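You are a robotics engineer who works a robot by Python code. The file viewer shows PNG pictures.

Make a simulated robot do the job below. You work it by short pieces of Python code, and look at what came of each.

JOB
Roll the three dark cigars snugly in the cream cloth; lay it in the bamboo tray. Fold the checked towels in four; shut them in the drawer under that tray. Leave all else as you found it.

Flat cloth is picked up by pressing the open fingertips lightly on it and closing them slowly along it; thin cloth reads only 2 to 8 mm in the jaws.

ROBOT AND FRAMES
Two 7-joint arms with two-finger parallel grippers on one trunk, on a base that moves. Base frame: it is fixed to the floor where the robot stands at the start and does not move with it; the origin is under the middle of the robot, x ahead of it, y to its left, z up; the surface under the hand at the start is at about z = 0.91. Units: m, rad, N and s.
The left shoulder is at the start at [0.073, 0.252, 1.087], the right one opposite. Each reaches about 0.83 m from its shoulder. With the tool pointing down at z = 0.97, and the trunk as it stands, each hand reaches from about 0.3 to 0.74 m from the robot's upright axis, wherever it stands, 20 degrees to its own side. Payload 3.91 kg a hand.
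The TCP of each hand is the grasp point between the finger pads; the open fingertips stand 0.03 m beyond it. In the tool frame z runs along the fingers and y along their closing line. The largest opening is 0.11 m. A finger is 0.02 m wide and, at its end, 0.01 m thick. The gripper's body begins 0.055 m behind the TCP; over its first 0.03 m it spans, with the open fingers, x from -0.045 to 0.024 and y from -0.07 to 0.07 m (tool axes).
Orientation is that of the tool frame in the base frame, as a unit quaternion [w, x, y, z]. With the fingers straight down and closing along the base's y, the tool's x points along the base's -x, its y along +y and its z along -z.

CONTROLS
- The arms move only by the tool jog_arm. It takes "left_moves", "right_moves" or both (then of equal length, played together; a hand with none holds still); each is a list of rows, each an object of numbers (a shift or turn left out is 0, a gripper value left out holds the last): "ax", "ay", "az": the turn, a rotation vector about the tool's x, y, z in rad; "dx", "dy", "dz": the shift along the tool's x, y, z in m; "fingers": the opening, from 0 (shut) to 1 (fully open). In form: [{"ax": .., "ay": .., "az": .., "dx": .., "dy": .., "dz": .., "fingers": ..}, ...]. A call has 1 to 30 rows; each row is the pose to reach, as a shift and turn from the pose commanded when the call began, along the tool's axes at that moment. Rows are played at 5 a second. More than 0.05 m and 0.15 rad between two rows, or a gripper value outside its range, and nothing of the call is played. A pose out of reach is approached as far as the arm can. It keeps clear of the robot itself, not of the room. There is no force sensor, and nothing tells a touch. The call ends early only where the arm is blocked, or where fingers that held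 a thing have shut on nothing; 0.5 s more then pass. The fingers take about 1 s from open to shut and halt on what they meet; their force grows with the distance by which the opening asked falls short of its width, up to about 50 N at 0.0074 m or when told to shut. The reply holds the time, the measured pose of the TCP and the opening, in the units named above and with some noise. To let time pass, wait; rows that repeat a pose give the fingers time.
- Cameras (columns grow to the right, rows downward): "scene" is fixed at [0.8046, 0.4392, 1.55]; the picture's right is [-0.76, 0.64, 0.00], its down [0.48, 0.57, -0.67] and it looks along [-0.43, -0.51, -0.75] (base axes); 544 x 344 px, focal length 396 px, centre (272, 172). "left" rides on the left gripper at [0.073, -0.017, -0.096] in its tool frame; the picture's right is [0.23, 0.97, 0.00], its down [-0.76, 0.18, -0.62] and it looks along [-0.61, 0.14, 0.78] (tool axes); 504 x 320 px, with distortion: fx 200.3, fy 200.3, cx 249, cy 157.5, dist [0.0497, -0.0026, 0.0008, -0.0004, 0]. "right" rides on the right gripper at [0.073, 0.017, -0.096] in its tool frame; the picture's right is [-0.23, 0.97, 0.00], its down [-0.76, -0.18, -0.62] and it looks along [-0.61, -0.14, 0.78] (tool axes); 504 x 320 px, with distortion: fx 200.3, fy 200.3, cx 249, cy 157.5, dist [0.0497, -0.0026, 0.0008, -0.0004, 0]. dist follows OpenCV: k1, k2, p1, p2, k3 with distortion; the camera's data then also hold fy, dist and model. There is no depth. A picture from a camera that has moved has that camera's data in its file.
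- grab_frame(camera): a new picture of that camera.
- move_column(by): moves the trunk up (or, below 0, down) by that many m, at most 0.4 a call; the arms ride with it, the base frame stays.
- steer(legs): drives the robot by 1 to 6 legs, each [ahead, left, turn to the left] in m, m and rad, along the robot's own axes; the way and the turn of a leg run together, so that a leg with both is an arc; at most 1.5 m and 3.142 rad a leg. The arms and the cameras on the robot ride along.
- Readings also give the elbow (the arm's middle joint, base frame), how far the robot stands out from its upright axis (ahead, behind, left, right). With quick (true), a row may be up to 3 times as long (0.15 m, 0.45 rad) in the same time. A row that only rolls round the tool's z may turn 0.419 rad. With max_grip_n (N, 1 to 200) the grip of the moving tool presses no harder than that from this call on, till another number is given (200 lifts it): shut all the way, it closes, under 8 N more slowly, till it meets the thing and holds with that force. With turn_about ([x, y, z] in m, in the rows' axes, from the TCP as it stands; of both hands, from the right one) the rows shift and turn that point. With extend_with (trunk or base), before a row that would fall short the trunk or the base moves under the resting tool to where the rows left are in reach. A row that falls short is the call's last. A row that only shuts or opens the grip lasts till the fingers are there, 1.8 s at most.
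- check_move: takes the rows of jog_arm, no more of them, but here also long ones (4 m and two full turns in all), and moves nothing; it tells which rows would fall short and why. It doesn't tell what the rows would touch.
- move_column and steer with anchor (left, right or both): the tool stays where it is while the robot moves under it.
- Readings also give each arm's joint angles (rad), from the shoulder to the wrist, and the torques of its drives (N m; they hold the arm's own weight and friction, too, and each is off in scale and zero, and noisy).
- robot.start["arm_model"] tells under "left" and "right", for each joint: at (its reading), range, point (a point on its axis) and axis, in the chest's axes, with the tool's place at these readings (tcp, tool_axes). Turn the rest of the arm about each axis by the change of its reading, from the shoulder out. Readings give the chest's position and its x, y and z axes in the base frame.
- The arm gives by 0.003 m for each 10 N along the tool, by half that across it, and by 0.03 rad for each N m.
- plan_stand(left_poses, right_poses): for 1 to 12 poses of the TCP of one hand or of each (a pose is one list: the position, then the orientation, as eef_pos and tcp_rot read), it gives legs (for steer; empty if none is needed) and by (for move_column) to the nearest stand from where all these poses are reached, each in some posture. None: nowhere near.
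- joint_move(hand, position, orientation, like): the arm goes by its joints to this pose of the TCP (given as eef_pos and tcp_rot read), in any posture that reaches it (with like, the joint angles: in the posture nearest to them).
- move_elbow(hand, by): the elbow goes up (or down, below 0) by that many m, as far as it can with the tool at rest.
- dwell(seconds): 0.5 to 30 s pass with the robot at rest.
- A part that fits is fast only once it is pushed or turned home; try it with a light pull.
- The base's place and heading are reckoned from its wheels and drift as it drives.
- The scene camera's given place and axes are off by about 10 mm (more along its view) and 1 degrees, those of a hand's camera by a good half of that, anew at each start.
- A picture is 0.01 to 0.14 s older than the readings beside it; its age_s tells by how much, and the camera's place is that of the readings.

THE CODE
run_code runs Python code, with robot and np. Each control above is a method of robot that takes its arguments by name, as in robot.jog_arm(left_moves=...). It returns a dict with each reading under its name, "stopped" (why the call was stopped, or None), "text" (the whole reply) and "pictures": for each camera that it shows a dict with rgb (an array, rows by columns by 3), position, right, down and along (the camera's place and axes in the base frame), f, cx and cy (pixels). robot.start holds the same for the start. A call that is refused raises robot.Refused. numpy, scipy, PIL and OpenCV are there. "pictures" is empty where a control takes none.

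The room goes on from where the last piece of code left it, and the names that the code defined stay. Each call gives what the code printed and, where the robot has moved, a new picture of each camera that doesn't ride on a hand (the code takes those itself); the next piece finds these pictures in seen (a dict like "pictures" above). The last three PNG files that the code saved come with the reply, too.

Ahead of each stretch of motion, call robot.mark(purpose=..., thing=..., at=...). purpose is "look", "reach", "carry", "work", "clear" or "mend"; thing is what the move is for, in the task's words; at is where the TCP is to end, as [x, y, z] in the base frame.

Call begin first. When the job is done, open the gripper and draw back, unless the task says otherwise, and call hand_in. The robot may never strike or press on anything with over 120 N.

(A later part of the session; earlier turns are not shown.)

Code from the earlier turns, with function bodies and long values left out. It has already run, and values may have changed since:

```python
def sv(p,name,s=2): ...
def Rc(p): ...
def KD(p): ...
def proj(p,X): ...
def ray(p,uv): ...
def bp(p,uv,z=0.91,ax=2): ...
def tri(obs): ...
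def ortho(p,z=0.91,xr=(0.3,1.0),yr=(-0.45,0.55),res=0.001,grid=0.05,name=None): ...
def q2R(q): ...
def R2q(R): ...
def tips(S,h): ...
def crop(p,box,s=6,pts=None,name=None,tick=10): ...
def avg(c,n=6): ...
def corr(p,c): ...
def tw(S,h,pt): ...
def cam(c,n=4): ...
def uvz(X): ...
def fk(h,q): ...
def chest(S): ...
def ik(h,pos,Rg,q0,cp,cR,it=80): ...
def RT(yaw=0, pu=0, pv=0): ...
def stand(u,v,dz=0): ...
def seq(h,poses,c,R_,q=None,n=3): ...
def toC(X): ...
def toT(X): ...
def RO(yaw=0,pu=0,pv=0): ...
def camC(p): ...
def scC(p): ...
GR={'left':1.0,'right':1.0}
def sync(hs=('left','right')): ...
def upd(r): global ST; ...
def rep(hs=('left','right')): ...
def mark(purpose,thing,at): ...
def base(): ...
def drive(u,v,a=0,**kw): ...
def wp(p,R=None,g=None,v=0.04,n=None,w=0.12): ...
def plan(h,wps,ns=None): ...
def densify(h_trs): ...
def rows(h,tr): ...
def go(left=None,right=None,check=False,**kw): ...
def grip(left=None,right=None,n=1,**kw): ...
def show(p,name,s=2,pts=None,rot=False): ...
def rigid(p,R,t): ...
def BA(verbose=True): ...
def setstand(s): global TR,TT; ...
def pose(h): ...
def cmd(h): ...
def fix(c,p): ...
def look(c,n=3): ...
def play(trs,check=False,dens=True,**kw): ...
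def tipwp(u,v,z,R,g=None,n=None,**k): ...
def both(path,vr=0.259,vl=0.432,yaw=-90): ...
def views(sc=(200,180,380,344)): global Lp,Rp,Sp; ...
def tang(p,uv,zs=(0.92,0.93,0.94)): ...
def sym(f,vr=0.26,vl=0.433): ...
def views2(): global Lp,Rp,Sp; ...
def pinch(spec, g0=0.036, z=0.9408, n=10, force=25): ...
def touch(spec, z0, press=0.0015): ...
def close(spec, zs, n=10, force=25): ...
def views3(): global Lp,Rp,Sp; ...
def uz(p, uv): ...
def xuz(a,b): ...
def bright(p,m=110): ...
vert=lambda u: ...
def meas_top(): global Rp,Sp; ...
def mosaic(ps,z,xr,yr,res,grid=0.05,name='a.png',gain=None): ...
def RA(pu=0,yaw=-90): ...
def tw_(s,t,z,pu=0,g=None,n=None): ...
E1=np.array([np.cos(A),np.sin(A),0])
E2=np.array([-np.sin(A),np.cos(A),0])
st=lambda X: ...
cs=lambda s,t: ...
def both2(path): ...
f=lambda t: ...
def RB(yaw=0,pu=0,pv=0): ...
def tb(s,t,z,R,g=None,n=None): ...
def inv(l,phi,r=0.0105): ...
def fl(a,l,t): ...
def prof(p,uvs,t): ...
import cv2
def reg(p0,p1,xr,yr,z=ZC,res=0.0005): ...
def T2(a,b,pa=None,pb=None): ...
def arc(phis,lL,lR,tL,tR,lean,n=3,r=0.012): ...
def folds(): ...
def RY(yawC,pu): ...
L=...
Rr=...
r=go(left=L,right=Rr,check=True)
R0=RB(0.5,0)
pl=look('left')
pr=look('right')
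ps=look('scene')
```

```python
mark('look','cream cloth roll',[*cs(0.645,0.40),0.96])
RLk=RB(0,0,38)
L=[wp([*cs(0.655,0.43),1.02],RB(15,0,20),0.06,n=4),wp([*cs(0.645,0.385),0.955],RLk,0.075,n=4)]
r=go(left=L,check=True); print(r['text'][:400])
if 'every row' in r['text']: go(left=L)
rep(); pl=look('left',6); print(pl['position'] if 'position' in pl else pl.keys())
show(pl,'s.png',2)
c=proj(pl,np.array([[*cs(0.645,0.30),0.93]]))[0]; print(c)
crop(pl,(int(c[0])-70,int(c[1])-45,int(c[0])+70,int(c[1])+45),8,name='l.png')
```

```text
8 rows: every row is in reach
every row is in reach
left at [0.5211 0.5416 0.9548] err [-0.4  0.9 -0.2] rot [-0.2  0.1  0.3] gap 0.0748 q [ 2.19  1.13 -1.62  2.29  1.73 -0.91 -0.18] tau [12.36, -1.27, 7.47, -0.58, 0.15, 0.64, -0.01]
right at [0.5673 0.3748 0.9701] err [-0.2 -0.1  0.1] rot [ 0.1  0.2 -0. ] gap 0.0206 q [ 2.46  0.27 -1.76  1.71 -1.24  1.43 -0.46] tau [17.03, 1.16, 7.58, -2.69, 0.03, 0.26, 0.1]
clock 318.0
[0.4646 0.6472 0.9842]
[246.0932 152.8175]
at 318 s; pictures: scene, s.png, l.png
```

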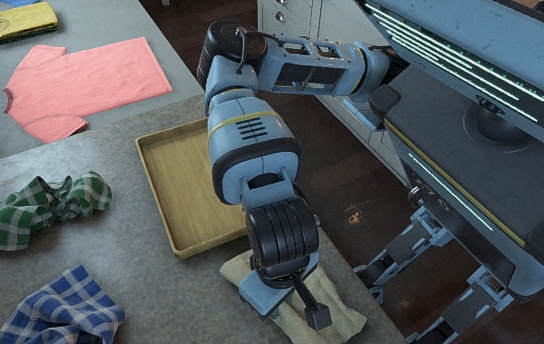

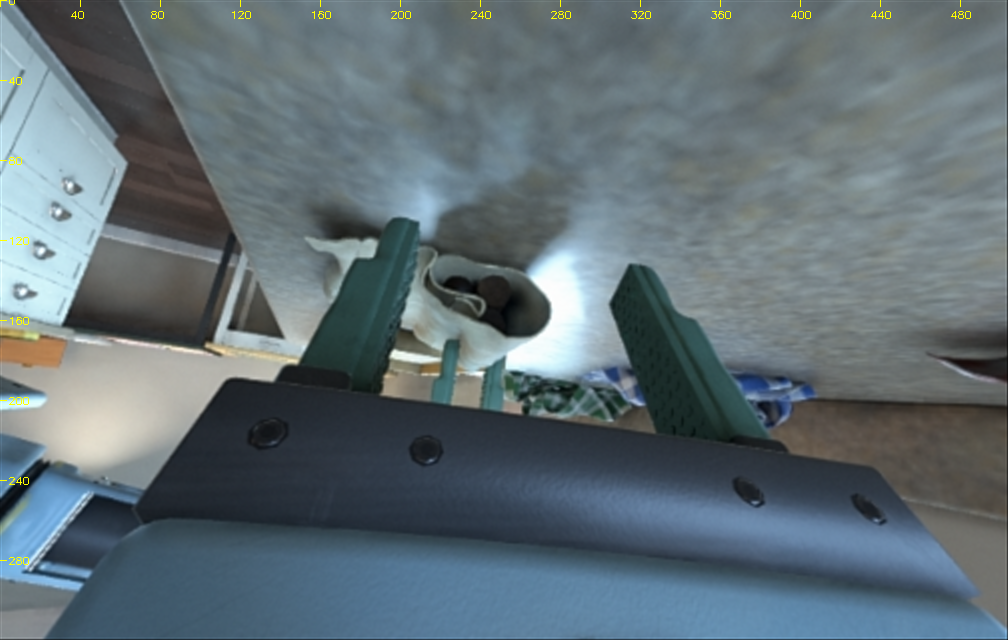

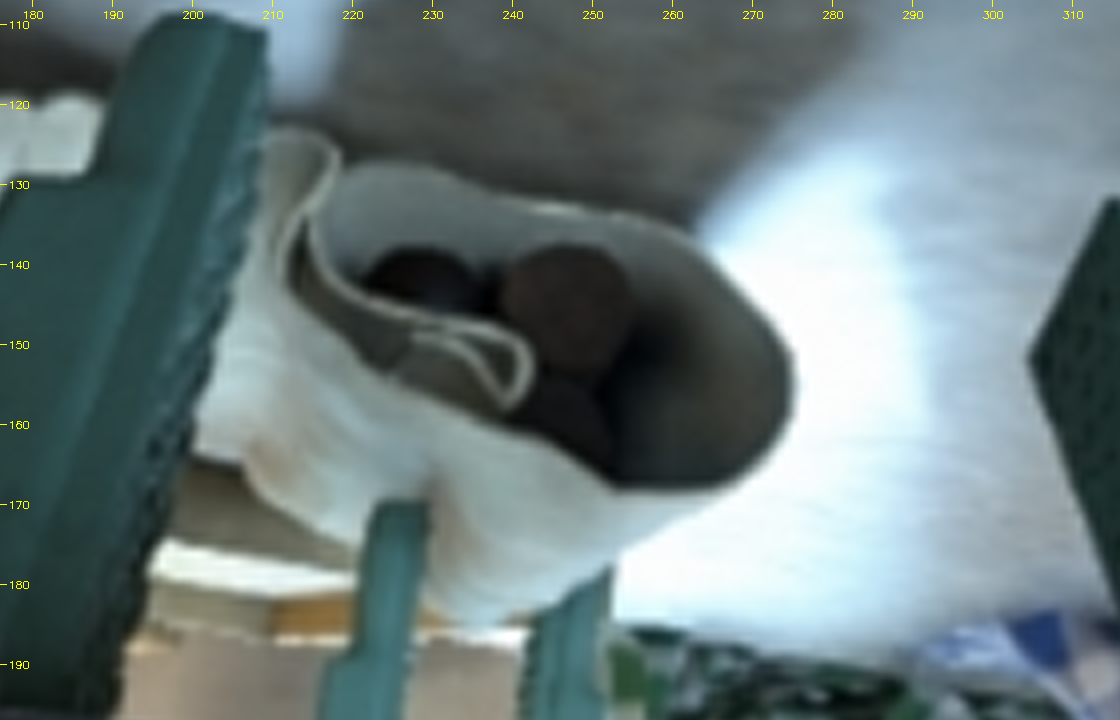

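```python
def endview(p,t,name='l.png',sr=(0.575,0.705),zr=(0.90,0.985),res=0.00012,gam=0.55,e1=None,e2=None):
    e1=E1 if e1 is None else e1; e2=E2 if e2 is None else e2
    ss=np.arange(*sr,res); zz=np.arange(zr[1],zr[0],-res); S,Z=np.meshgrid(ss,zz)
    X=S.reshape(-1,1)*e1+t*e2+Z.reshape(-1,1)*np.array([0,0,1.])
    uv=np.array(proj(p,X)).reshape(*S.shape,2).astype(np.float32)
    im=cv2.remap(p['rgb'].astype(np.float32),uv[...,0],uv[...,1],cv2.INTER_CUBIC)
    im=(255*np.clip(im/255,0,1)**gam).astype(np.uint8).copy()
    for s in np.arange(np.ceil(sr[0]*100)/100,sr[1],0.01):
        x=int((s-sr[0])/res); cv2.line(im,(x,0),(x,12),(255,255,0),1); cv2.putText(im,'%.2f'%s,(x+2,24),0,0.45,(255,255,0),1)
        for z in np.arange(np.ceil(zr[0]*100)/100,zr[1],0.01): cv2.circle(im,(x,int((zr[1]-z)/res)),2,(255,255,0),-1)
    for z in np.arange(np.ceil(zr[0]*100)/100,zr[1],0.01): cv2.putText(im,'%.2f'%z,(0,int((zr[1]-z)/res)),0,0.45,(255,255,0),1)
    from PIL import Image; Image.fromarray(im).save(name)
print(st(bp(pl,[[247,145],[229,146]],0.9217)))
endview(pl,0.293)
print([(float(a),float(b)) for a,b in prof(pl,[[229,170],[243,185],[252,178]],0.223)])
```

```text
[[0.6446, 0.3011], [0.6267, 0.2852]]
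[(0.6346, 0.9384), (0.6572, 0.9562), (0.6687, 0.9445)]
at 318 s; pictures: l.png
```

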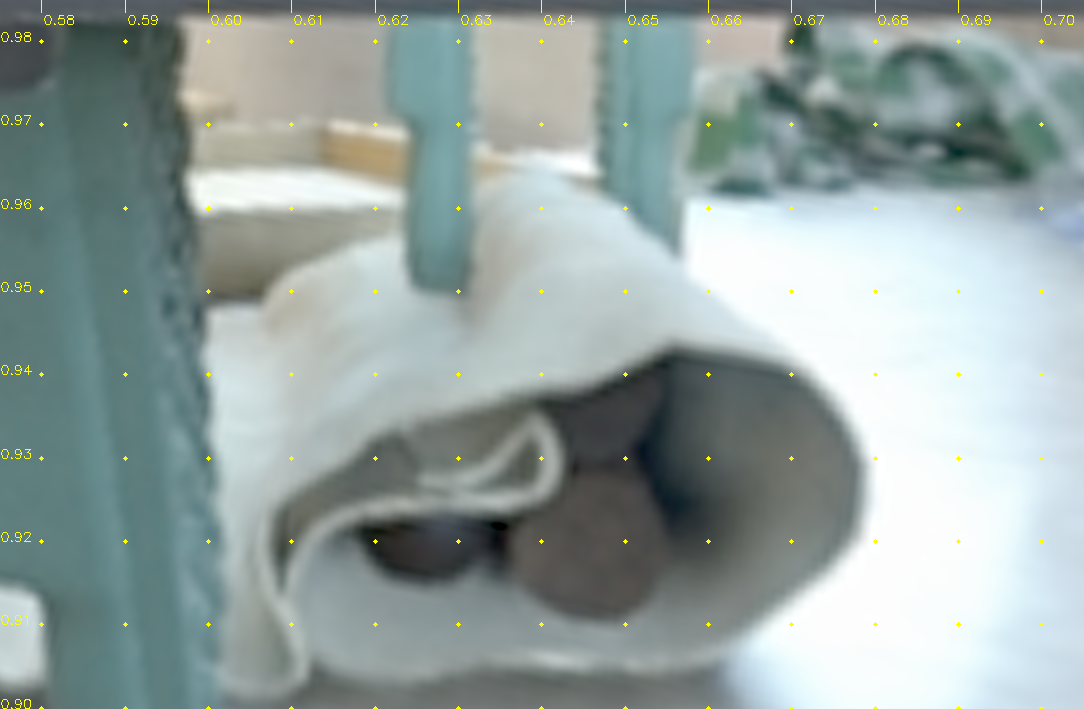

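```python
mark('mend','cream cloth roll',[*cs(0.636,0.213),0.946])
go(right=[tb(0.640,0.213,0.940,R0,0.0,2),tb(0.6365,0.213,0.9355,R0,0.0,3)],max_grip_n=8)
pl=look('left',3); endview(pl,0.293,'s.png'); rep(['right'])
GR['right']=0.021
go(right=[tb(0.6365,0.213,0.9325,R0,0.031,2),tb(0.6365,0.213,0.9275,R0,0.040,2)],max_grip_n=8)
pl=look('left',3); endview(pl,0.293,'l.png'); rep(['right']); pr=look('right'); show(pr,'r.png',2)
```

```text
right at [0.5587 0.3727 0.9671] err [0.3 0.3 1.6] rot [ 0.2  0.  -0. ] gap 0.0206 q [ 2.46  0.28 -1.76  1.75 -1.25  1.42 -0.43] tau [15.53, 1.09, 6.18, -2.19, 0.04, 0.08, 0.1]
clock 319.2
right at [0.5585 0.3726 0.9623] err [0.1 0.2 4.8] rot [ 0.3  0.2 -0. ] gap 0.0403 q [ 2.45  0.28 -1.77  1.75 -1.26  1.42 -0.43] tau [12.59, -0.83, 4.32, -1.84, -0.08, -0.07, 0.03]
clock 320.1
at 320 s; pictures: scene, s.png, l.png, r.png
```

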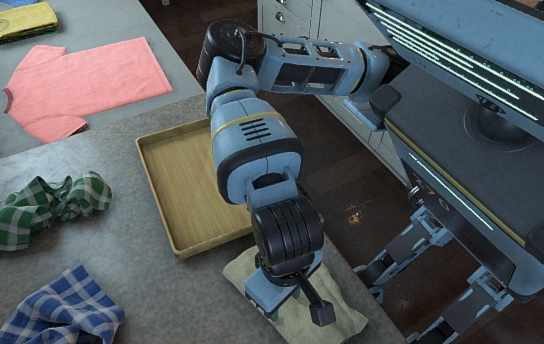

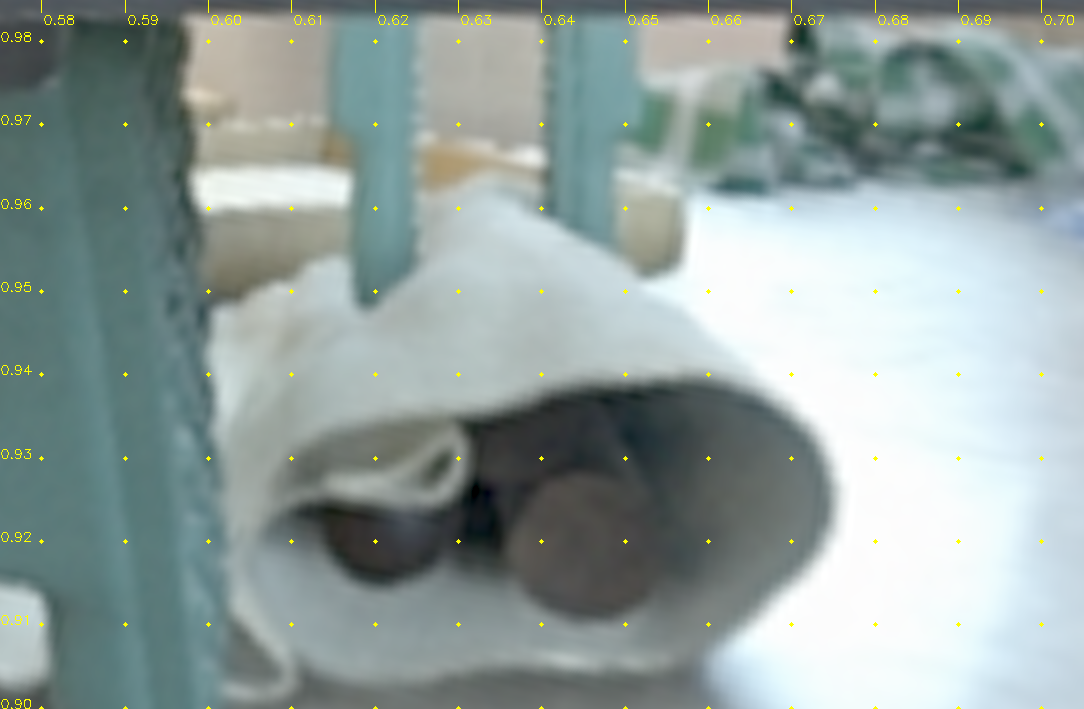

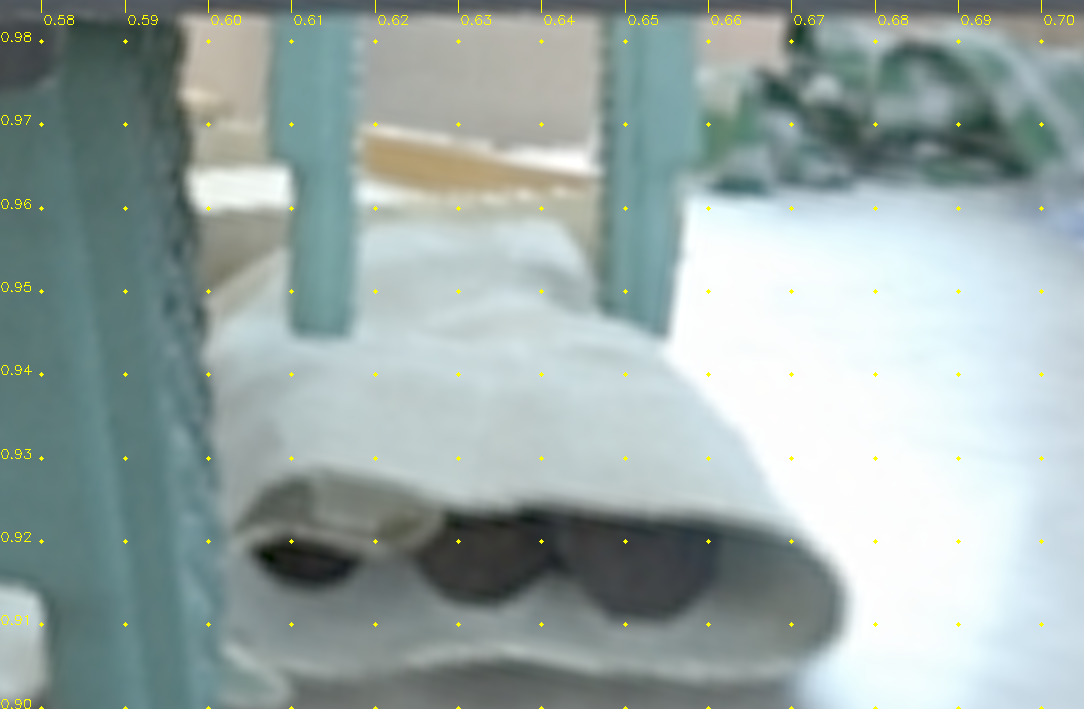

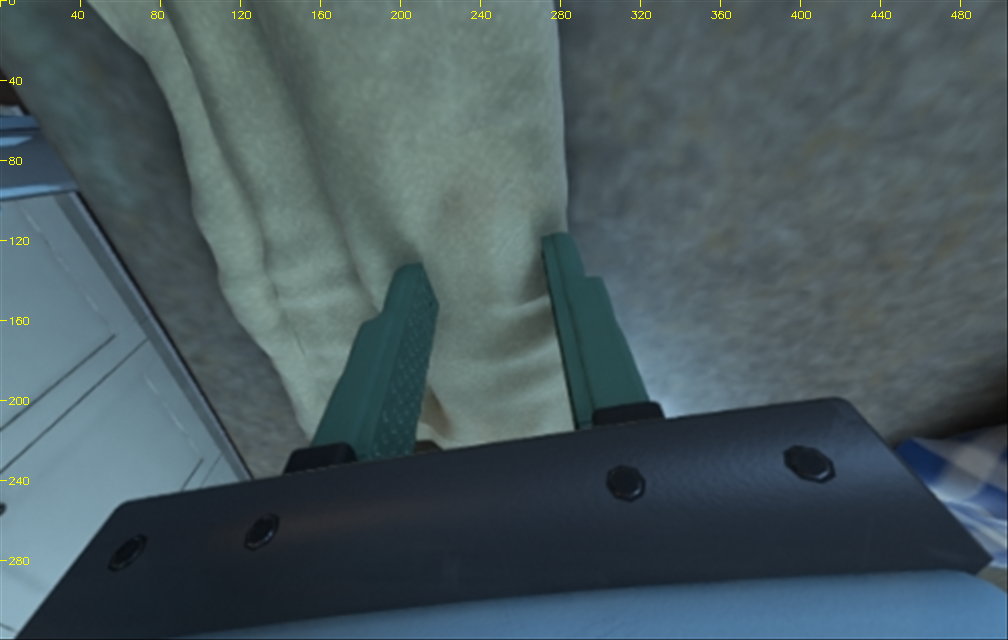

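```python
RZ=RB(90,0)
pc=np.array(cs(0.578,0.207))
W=[tb(0.6365,0.213,0.945,R0,0.05,2),tb(0.61,0.21,0.96,RB(45,0),0.085,3),tb(0.578,0.207,0.945,RZ,0.105,3),tb(0.578,0.207,0.918,RZ,0.105,3)]
r=go(right=W,check=True); print(r['text'][:400])
if 'every row' in r['text']:
    go(right=W,max_grip_n=25)
    zs=touch({'right':(pc,RZ,0.105)},0.9435); print(zs)
pl=look('left',3); endview(pl,0.293,'l.png',sr=(0.56,0.69)); rep(['right']); pr=look('right'); show(pr,'r.png',2)
```

```text
17 rows: every row is in reach
every row is in reach
right cmd 0.9435 give 0.3 mm
right cmd 0.9410 give 1.0 mm
{'right': np.float64(0.9405253657295114)}
right at [0.5036 0.3513 0.942 ] err [ 0.1 -0.1  1. ] rot [-0.2 -0.1  0.1] gap 0.1053 q [ 2.32  0.37 -1.65  2.   -1.39  1.5  -1.79] tau [15.14, 0.14, 6.26, -1.61, 0.03, 0.17, 0.1]
clock 325.0
at 325 s; pictures: scene, l.png, r.png
```

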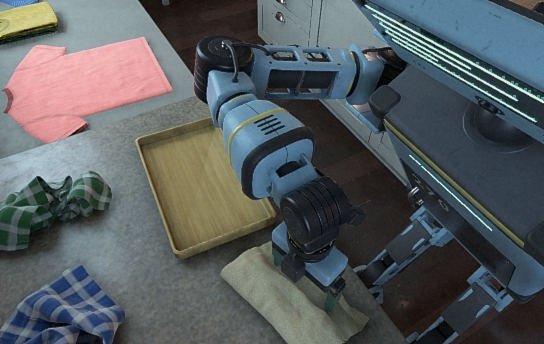

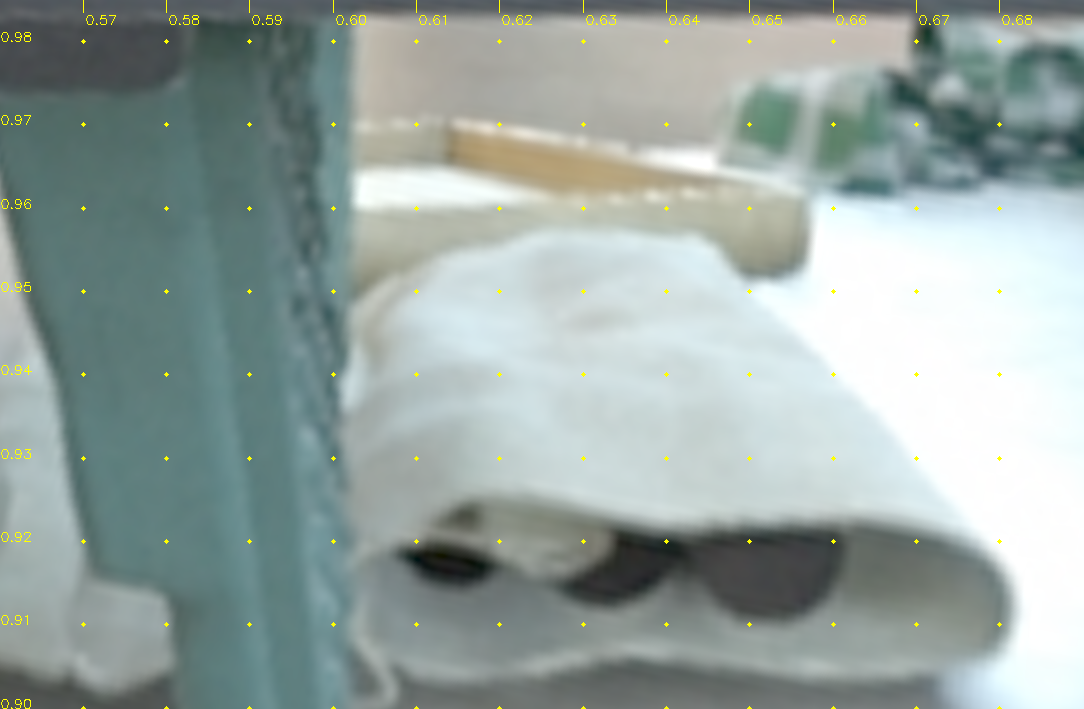

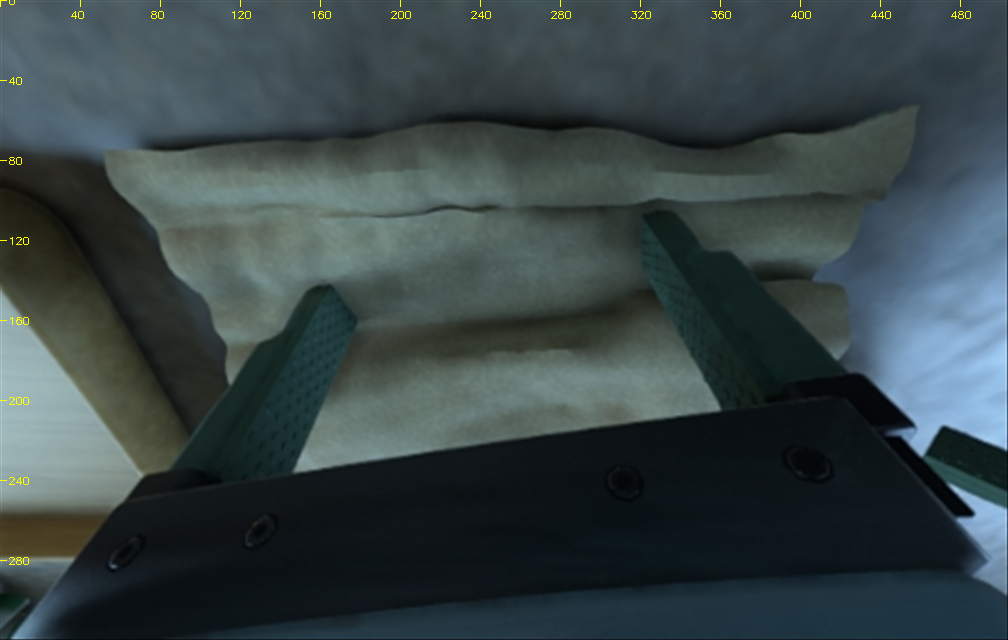

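```python
mark('work','cream cloth roll',[*cs(0.553,0.207),0.941])
W=[wp([*cs(0.553,0.207),0.9408],RZ,0.105,n=6)]
r=go(right=W,check=True); print(r['text'][:400])
if 'every row' in r['text']: go(right=W)
pl=look('left',3); endview(pl,0.293,'l.png',sr=(0.56,0.69)); rep(['right']); pr=look('right'); show(pr,'r.png',2)
ps=look('scene'); crop(ps,(200,210,390,344),6,name='s.png')
```

```text
6 rows: every row is in reach
every row is in reach
right at [0.4794 0.345  0.9417] err [0.  0.2 0.9] rot [-0.2 -0.2  0.1] gap 0.1053 q [ 2.33  0.39 -1.65  2.09 -1.39  1.48 -1.72] tau [14.08, -0.25, 6.24, -0.68, 0.33, 0.21, 0.08]
clock 326.7
at 327 s; pictures: scene, l.png, r.png, s.png
```

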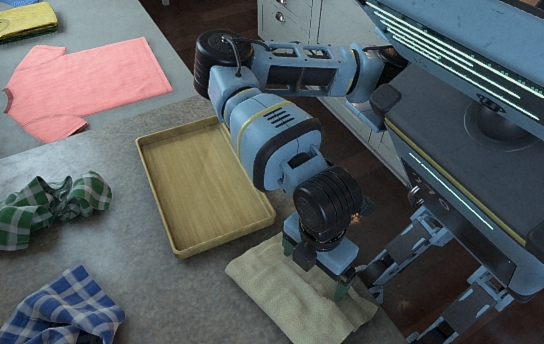

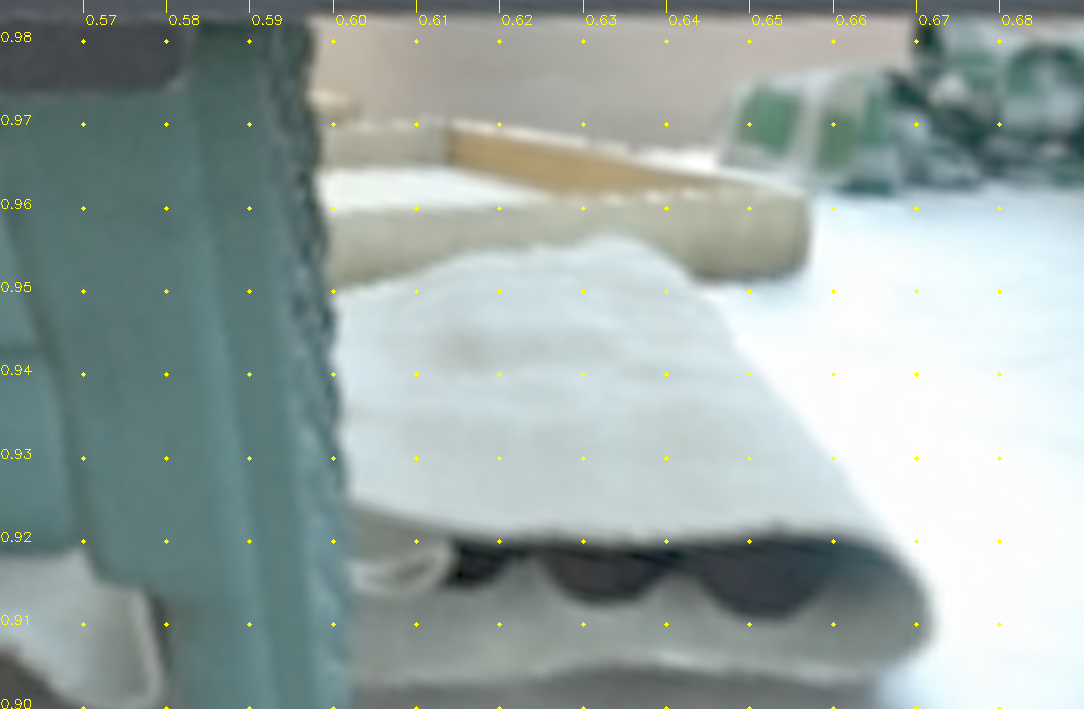

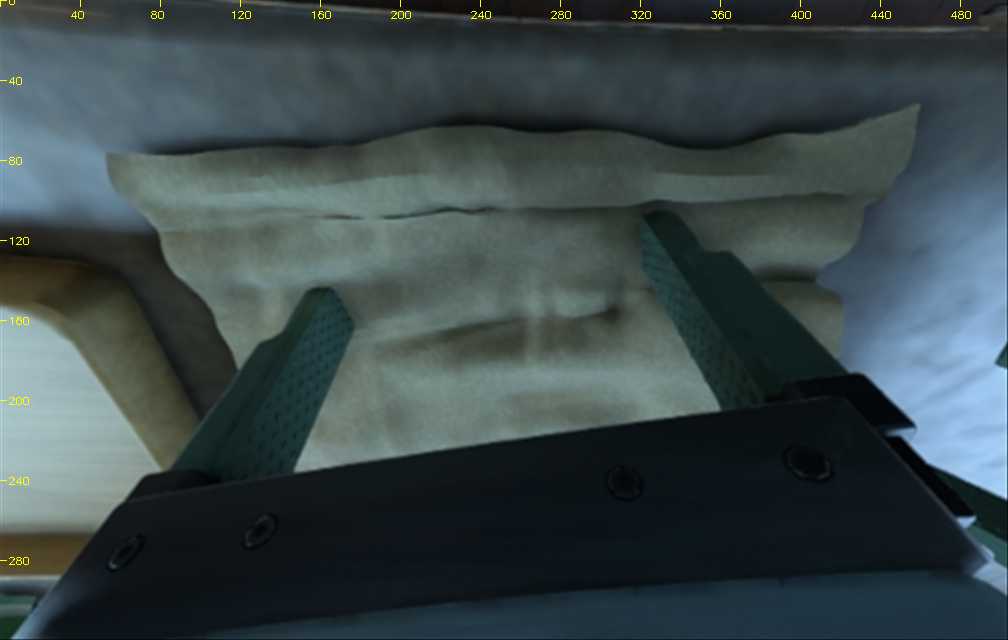

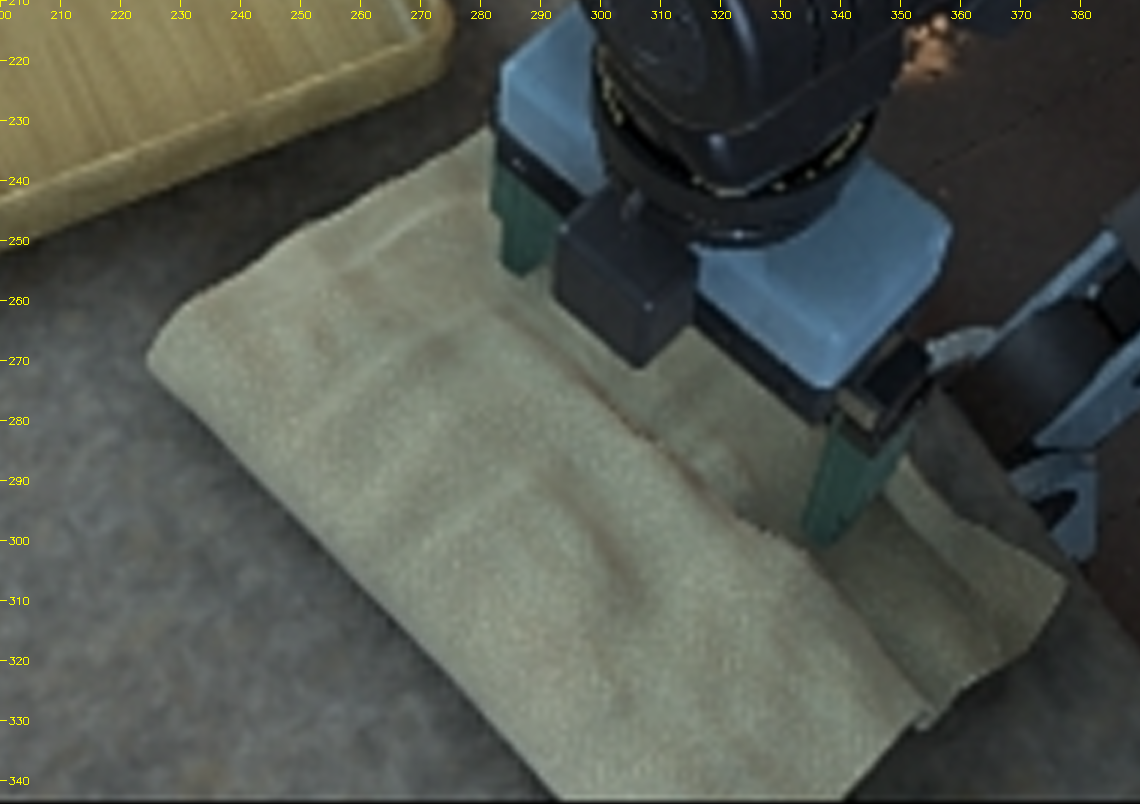

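```python
W=[wp([*cs(0.556,0.207),0.962],RZ,0.105,n=2),wp([*cs(0.595,0.21),0.976],RZ,0.10,n=2),wp([*cs(0.621,0.212),0.971],RZ,0.10,n=2),wp([*cs(0.621,0.212),0.9645],RZ,0.10,n=2)]
go(right=W); 
zs=touch({'right':(np.array(cs(0.621,0.212)),RZ,0.10)},0.9625); print(zs)
pl=look('left',3); endview(pl,0.293,'s.png',sr=(0.58,0.71))
go(right=[wp([*cs(0.663,0.212),zs['right']-0.0003],RZ,0.10,n=10)])
pl=look('left',3); endview(pl,0.293,'l.png',sr=(0.58,0.71)); rep(['right']); pr=look('right'); show(pr,'r.png',2)
```

```text
right cmd 0.9625 give 0.3 mm
right cmd 0.9600 give 1.2 mm
{'right': np.float64(0.9597253657295114)}
right at [0.5839 0.3789 0.9616] err [-0.4  0.5  2.2] rot [-0.4  0.1  0.2] gap 0.0992 q [ 2.32  0.25 -1.64  1.63 -1.36  1.55 -2.03] tau [16.02, -0.08, 6.89, -1.38, 0.14, 0.1, 0.03]
clock 331.8
at 332 s; pictures: scene, s.png, l.png, r.png
```

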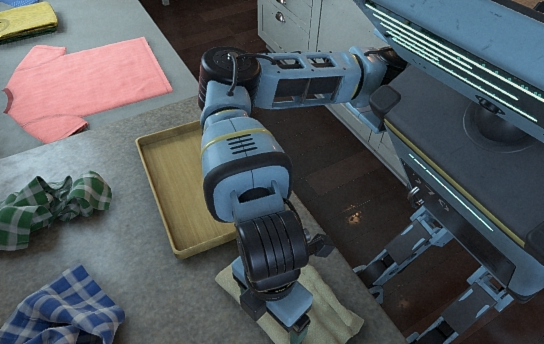

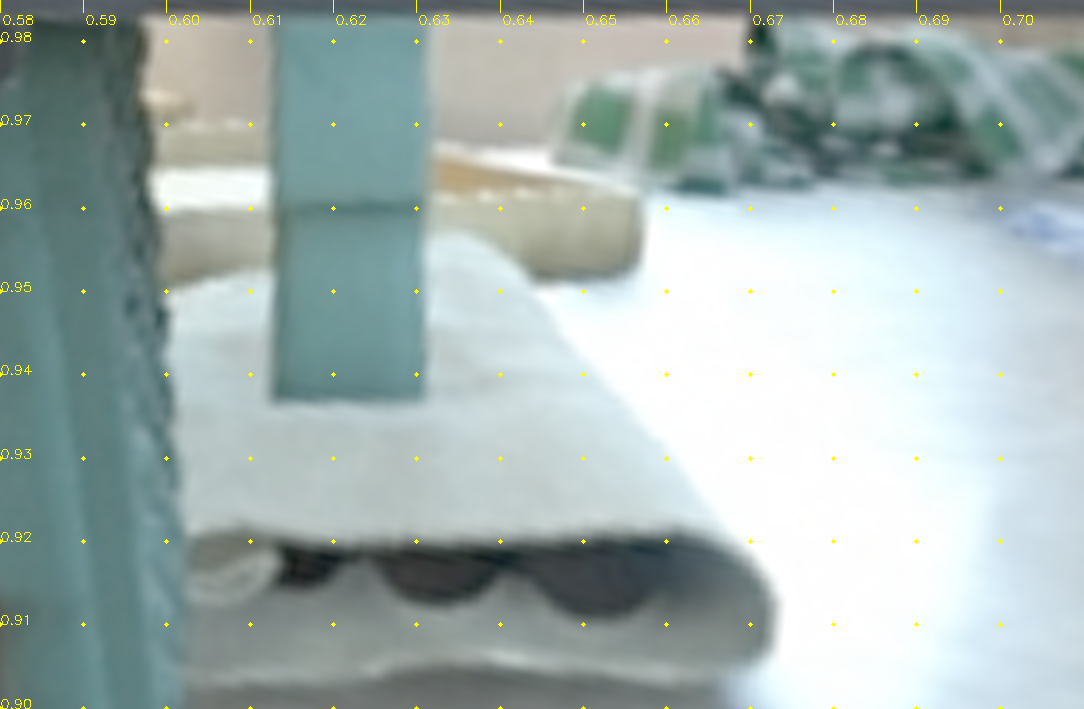

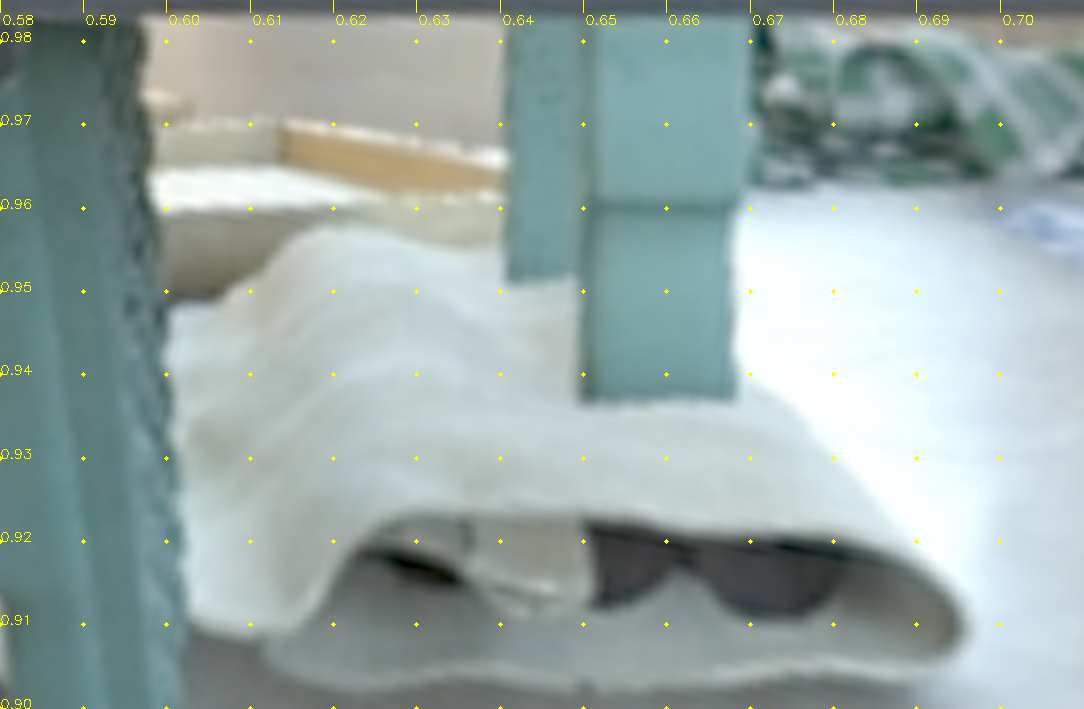

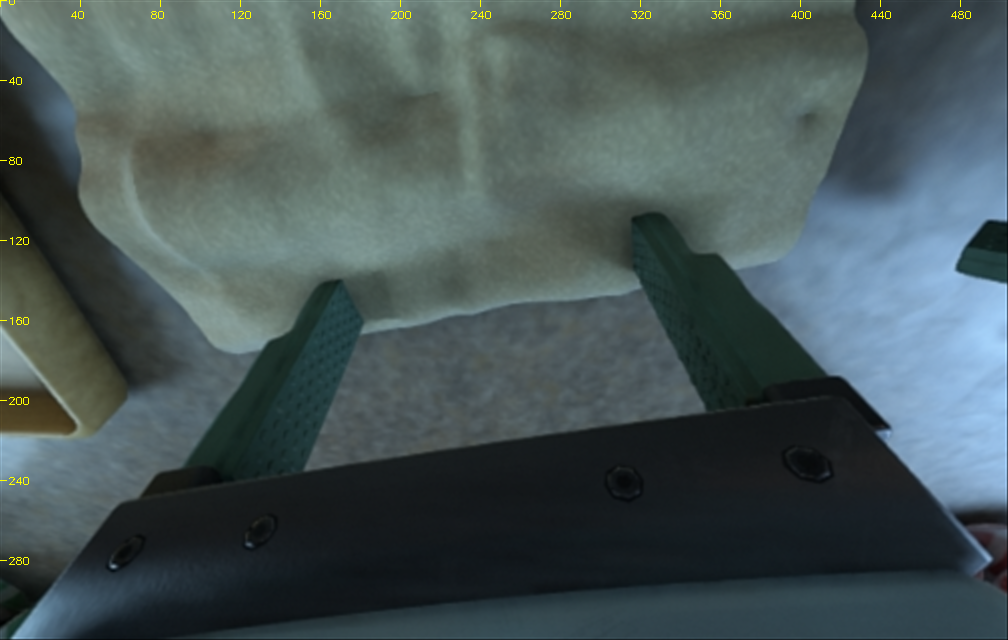

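```python
mark('reach','cream cloth',[*cs(0.57,0.2),0.98])
R0=RB(0,0)
Rr=[wp([*cs(0.66,0.205),0.985],RZ,0.09,n=2),wp([*cs(0.61,0.14),1.0],RB(45,0),0.05,n=3),wp([*cs(0.578,0.112),0.99],R0,0.028,n=3)]
L=[wp([*cs(0.64,0.385),0.975],RB(0,0,32),0.06,n=2),wp([*cs(0.61,0.36),0.995],RB(0,0,15),0.04,n=3),wp([*cs(0.578,0.303),0.99],R0,0.028,n=3)]
r=go(left=L,right=Rr,check=True); print(r['text'][:400])
if 'every row' in r['text']: go(left=L,right=Rr)
pl=look('left'); pr=look('right'); ps=look('scene'); rep()
crop(pl,(190,40,390,200),6,name='l.png'); crop(pr,(150,0,400,160),5,name='r.png'); crop(ps,(190,210,370,344),6,name='s.png')
```

```text
14 rows: every row is in reach
every row is in reach
left at [0.4782 0.444  0.9901] err [-0.2  0.   0.1] rot [-0.1  0.3  0.2] gap 0.0296 q [ 2.48  0.44 -1.66  2.09  1.91 -1.46  0.31] tau [14.3, -0.4, 6.98, -2.64, 0.02, 0.0, 0.06]
right at [0.5281 0.2593 0.9906] err [-0.3 -0.3  0.6] rot [-0.2 -0.  -0. ] gap 0.0293 q [ 2.53  0.63 -1.75  2.04 -1.24  1.48 -0.47] tau [15.31, -1.22, 7.37, -2.85, -0.05, 0.27, -0.01]
clock 335.0
at 335 s; pictures: scene, l.png, r.png, s.png
```

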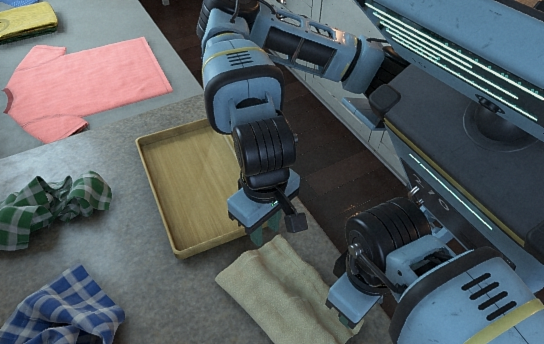

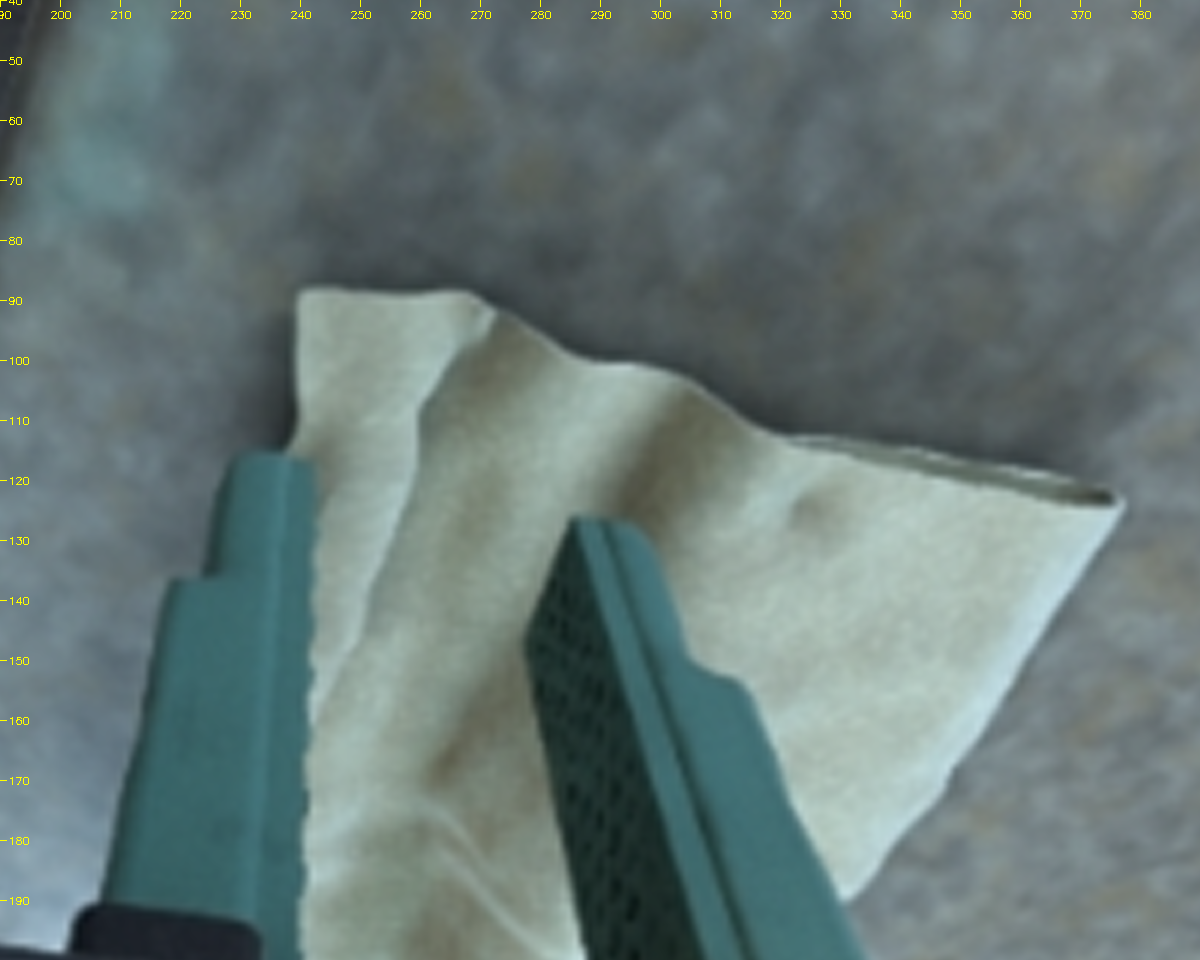

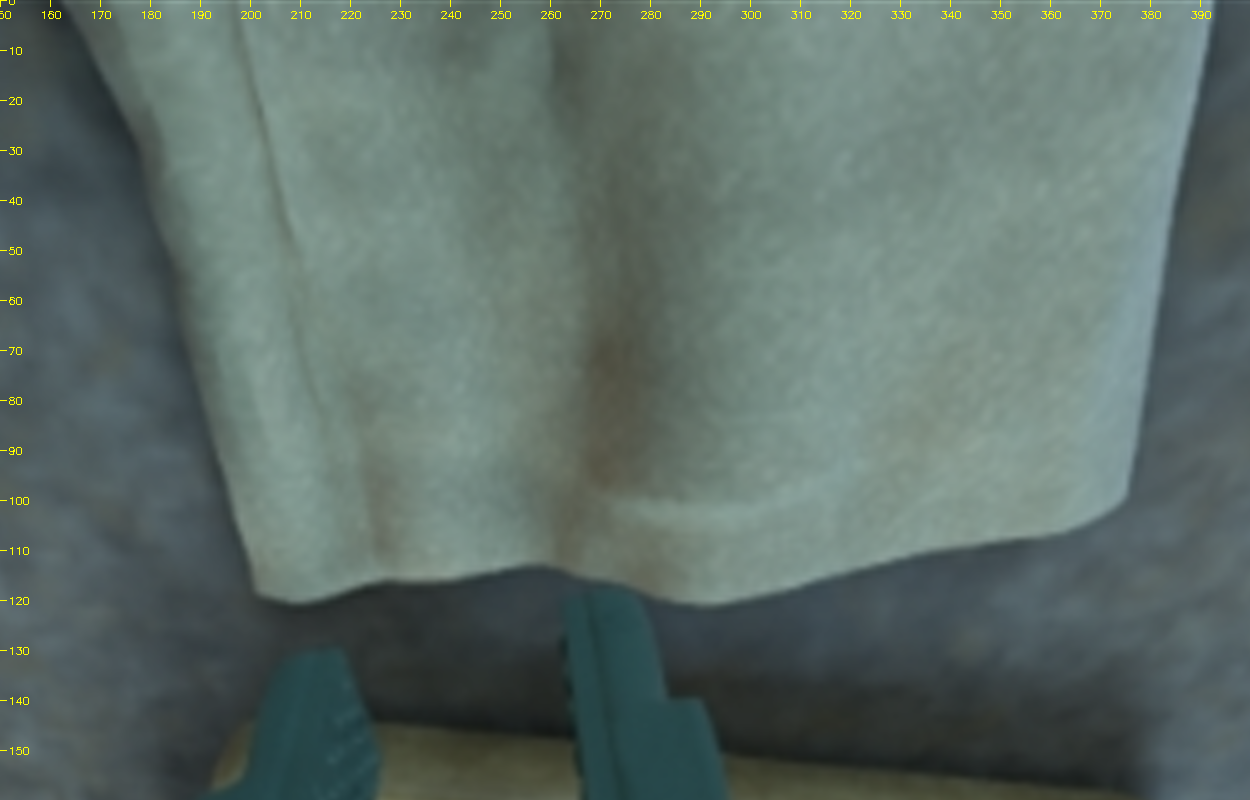

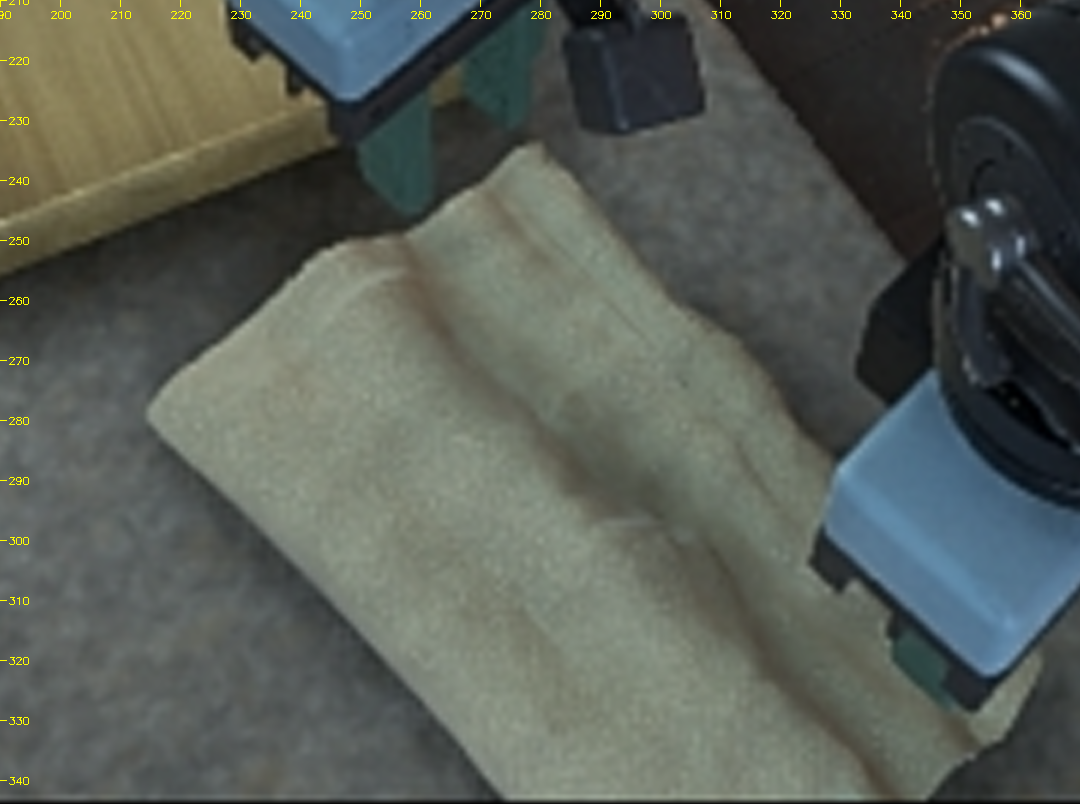

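```python
print('L',st(bp(pl,[[240,88],[240,110]],0.917)),'R',st(bp(pr,[[201,119],[190,75]],0.915)), 'rear R',st(bp(pr,[[262,110],[265,30]],0.918)))
pL=np.array(cs(0.568,0.305)); pR=np.array(cs(0.553,0.118))
L=[wp([*pL,0.965],R0,0.026,n=2),wp([*pL,0.946],R0,0.026,n=3)]; Rr=[wp([*pR,0.965],R0,0.026,n=2),wp([*pR,0.946],R0,0.026,n=3)]
go(left=L,right=Rr)
zs=touch({'left':(pL,R0,0.026),'right':(pR,R0,0.026)},{'left':0.9412,'right':0.9412}); print(zs)
pl=look('left'); pr=look('right')
crop(pl,(190,60,350,200),6,name='l.png'); crop(pr,(150,30,330,180),6,name='r.png')
```

```text
L [[0.5577, 0.3169], [0.5615, 0.2974]] R [[0.5365, 0.1114], [0.5423, 0.1491]] rear R [[0.5921, 0.1091], [0.6045, 0.1655]]
left cmd 0.9412 give 1.8 mm
right cmd 0.9412 give 0.9 mm
{'left': np.float64(0.9414634731921516), 'right': np.float64(0.9406253657295114)}
at 337 s; pictures: scene, l.png, r.png
```

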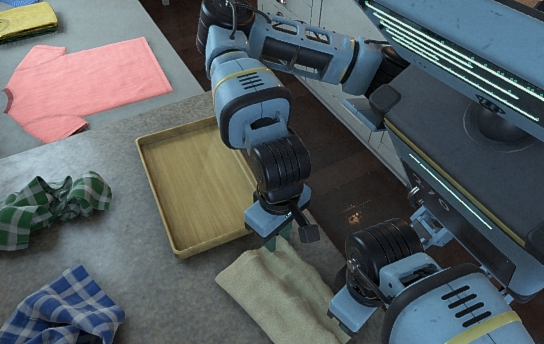

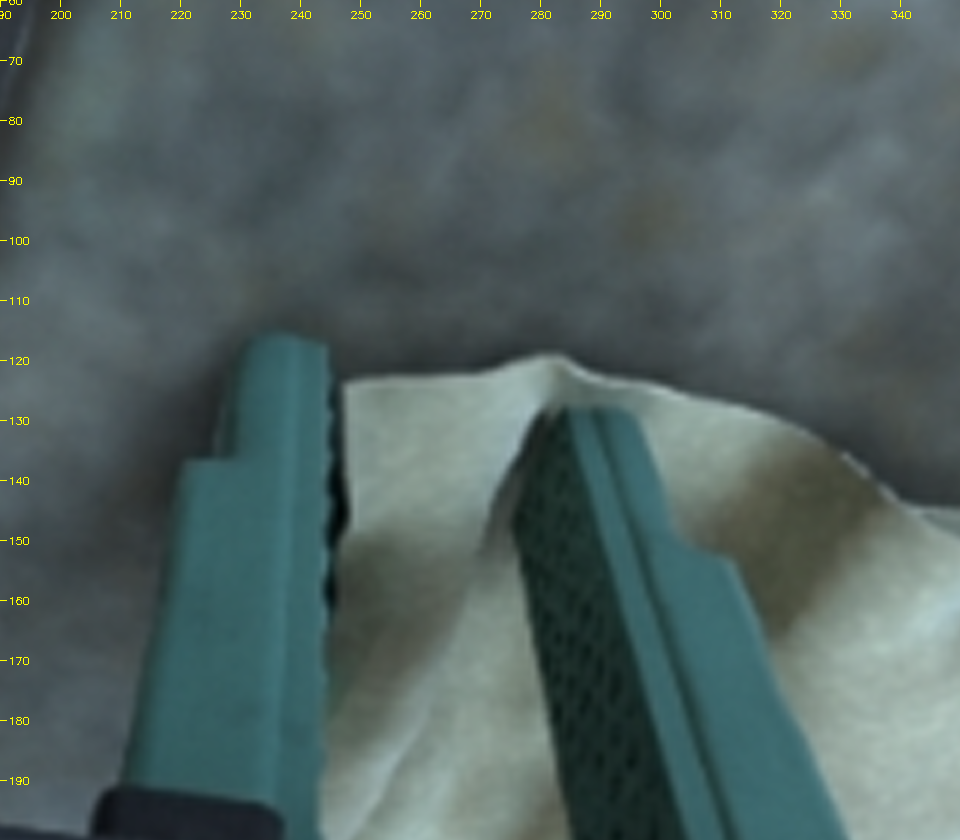

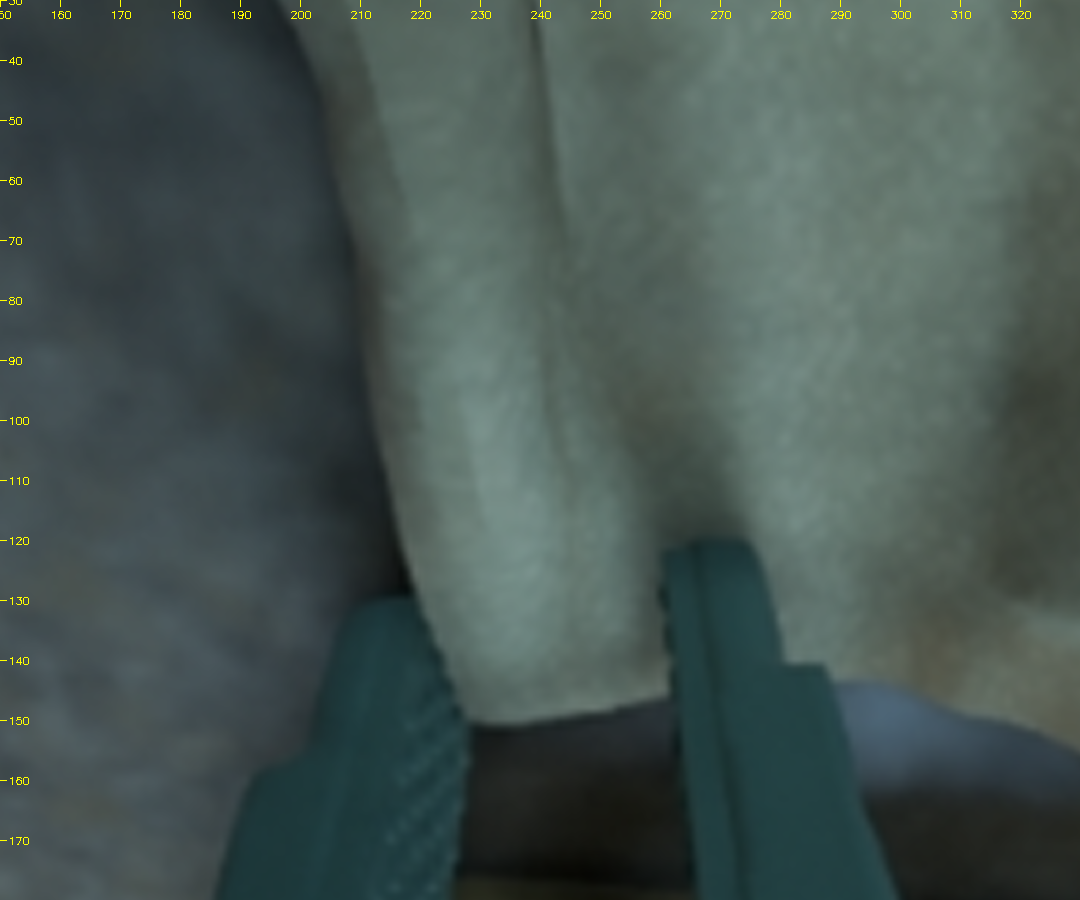

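```python
close({'left':tuple(0.012*E1[:2]),'right':tuple(0.012*E1[:2])},zs,n=8)
mark('work','cream cloth',[*cs(0.66,0.2),1.07])
H=0.669
L,Rr=arc([168,150,130,110,95],[0.128,0.132,0.135,0.137,0.138],[0.136,0.137,0.138,0.139,0.139],0.305,[0.116,0.113,0.111,0.110,0.110],0,n=3,r=0.0105)
r=go(left=L,right=Rr,check=True); print(r['text'][:400])
if 'every row' in r['text']: go(left=L,right=Rr)
pl=look('left'); pr=look('right'); ps=look('scene'); rep()
crop(pl,(150,20,330,200),6,name='l.png'); show(pr,'r.png',2); crop(ps,(160,210,340,344),6,name='s.png')
```

```text
left at [0.4798 0.4467 0.9427] err [0.  0.3 1.2] rot [-0.3  0.   0.2] gap 0.0023 q [ 2.41  0.44 -1.74  2.13  1.79 -1.39  0.33] tau [13.93, -0.22, 6.12, -1.17, -0.01, -0.05, -0.02]
right at [0.5137 0.262  0.9422] err [-0.6  0.   1.6] rot [ 0.  -0.2 -0.1] gap 0.0026 q [ 2.44  0.64 -1.8   2.12 -1.35  1.41 -0.39] tau [13.4, -0.84, 5.85, -1.87, 0.09, 0.04, -0.03]
clock 339.2
15 rows: every row is in reach
every row is in reach
left at [0.5666 0.4708 1.0741] err [1.  1.1 0.5] rot [-0.3  0.2  0.2] gap 0.0023 q [ 2.55  0.45 -1.61  1.73  2.   -1.66 -0.02] tau [15.82, -0.33, 6.99, -2.79, -0.13, -0.3, -0.03]
right at [0.6167 0.2823 1.0743] err [ 0.1  0.8 -0.2] rot [ 0.1  0.2 -0.1] gap 0.0026 q [ 2.57  0.44 -1.69  1.55 -1.15  1.66 -0.73] tau [17.6, 0.88, 6.38, -3.6, -0.31, 0.57, 0.05]
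clock 342.7
at 343 s; pictures: scene, l.png, r.png, s.png
```

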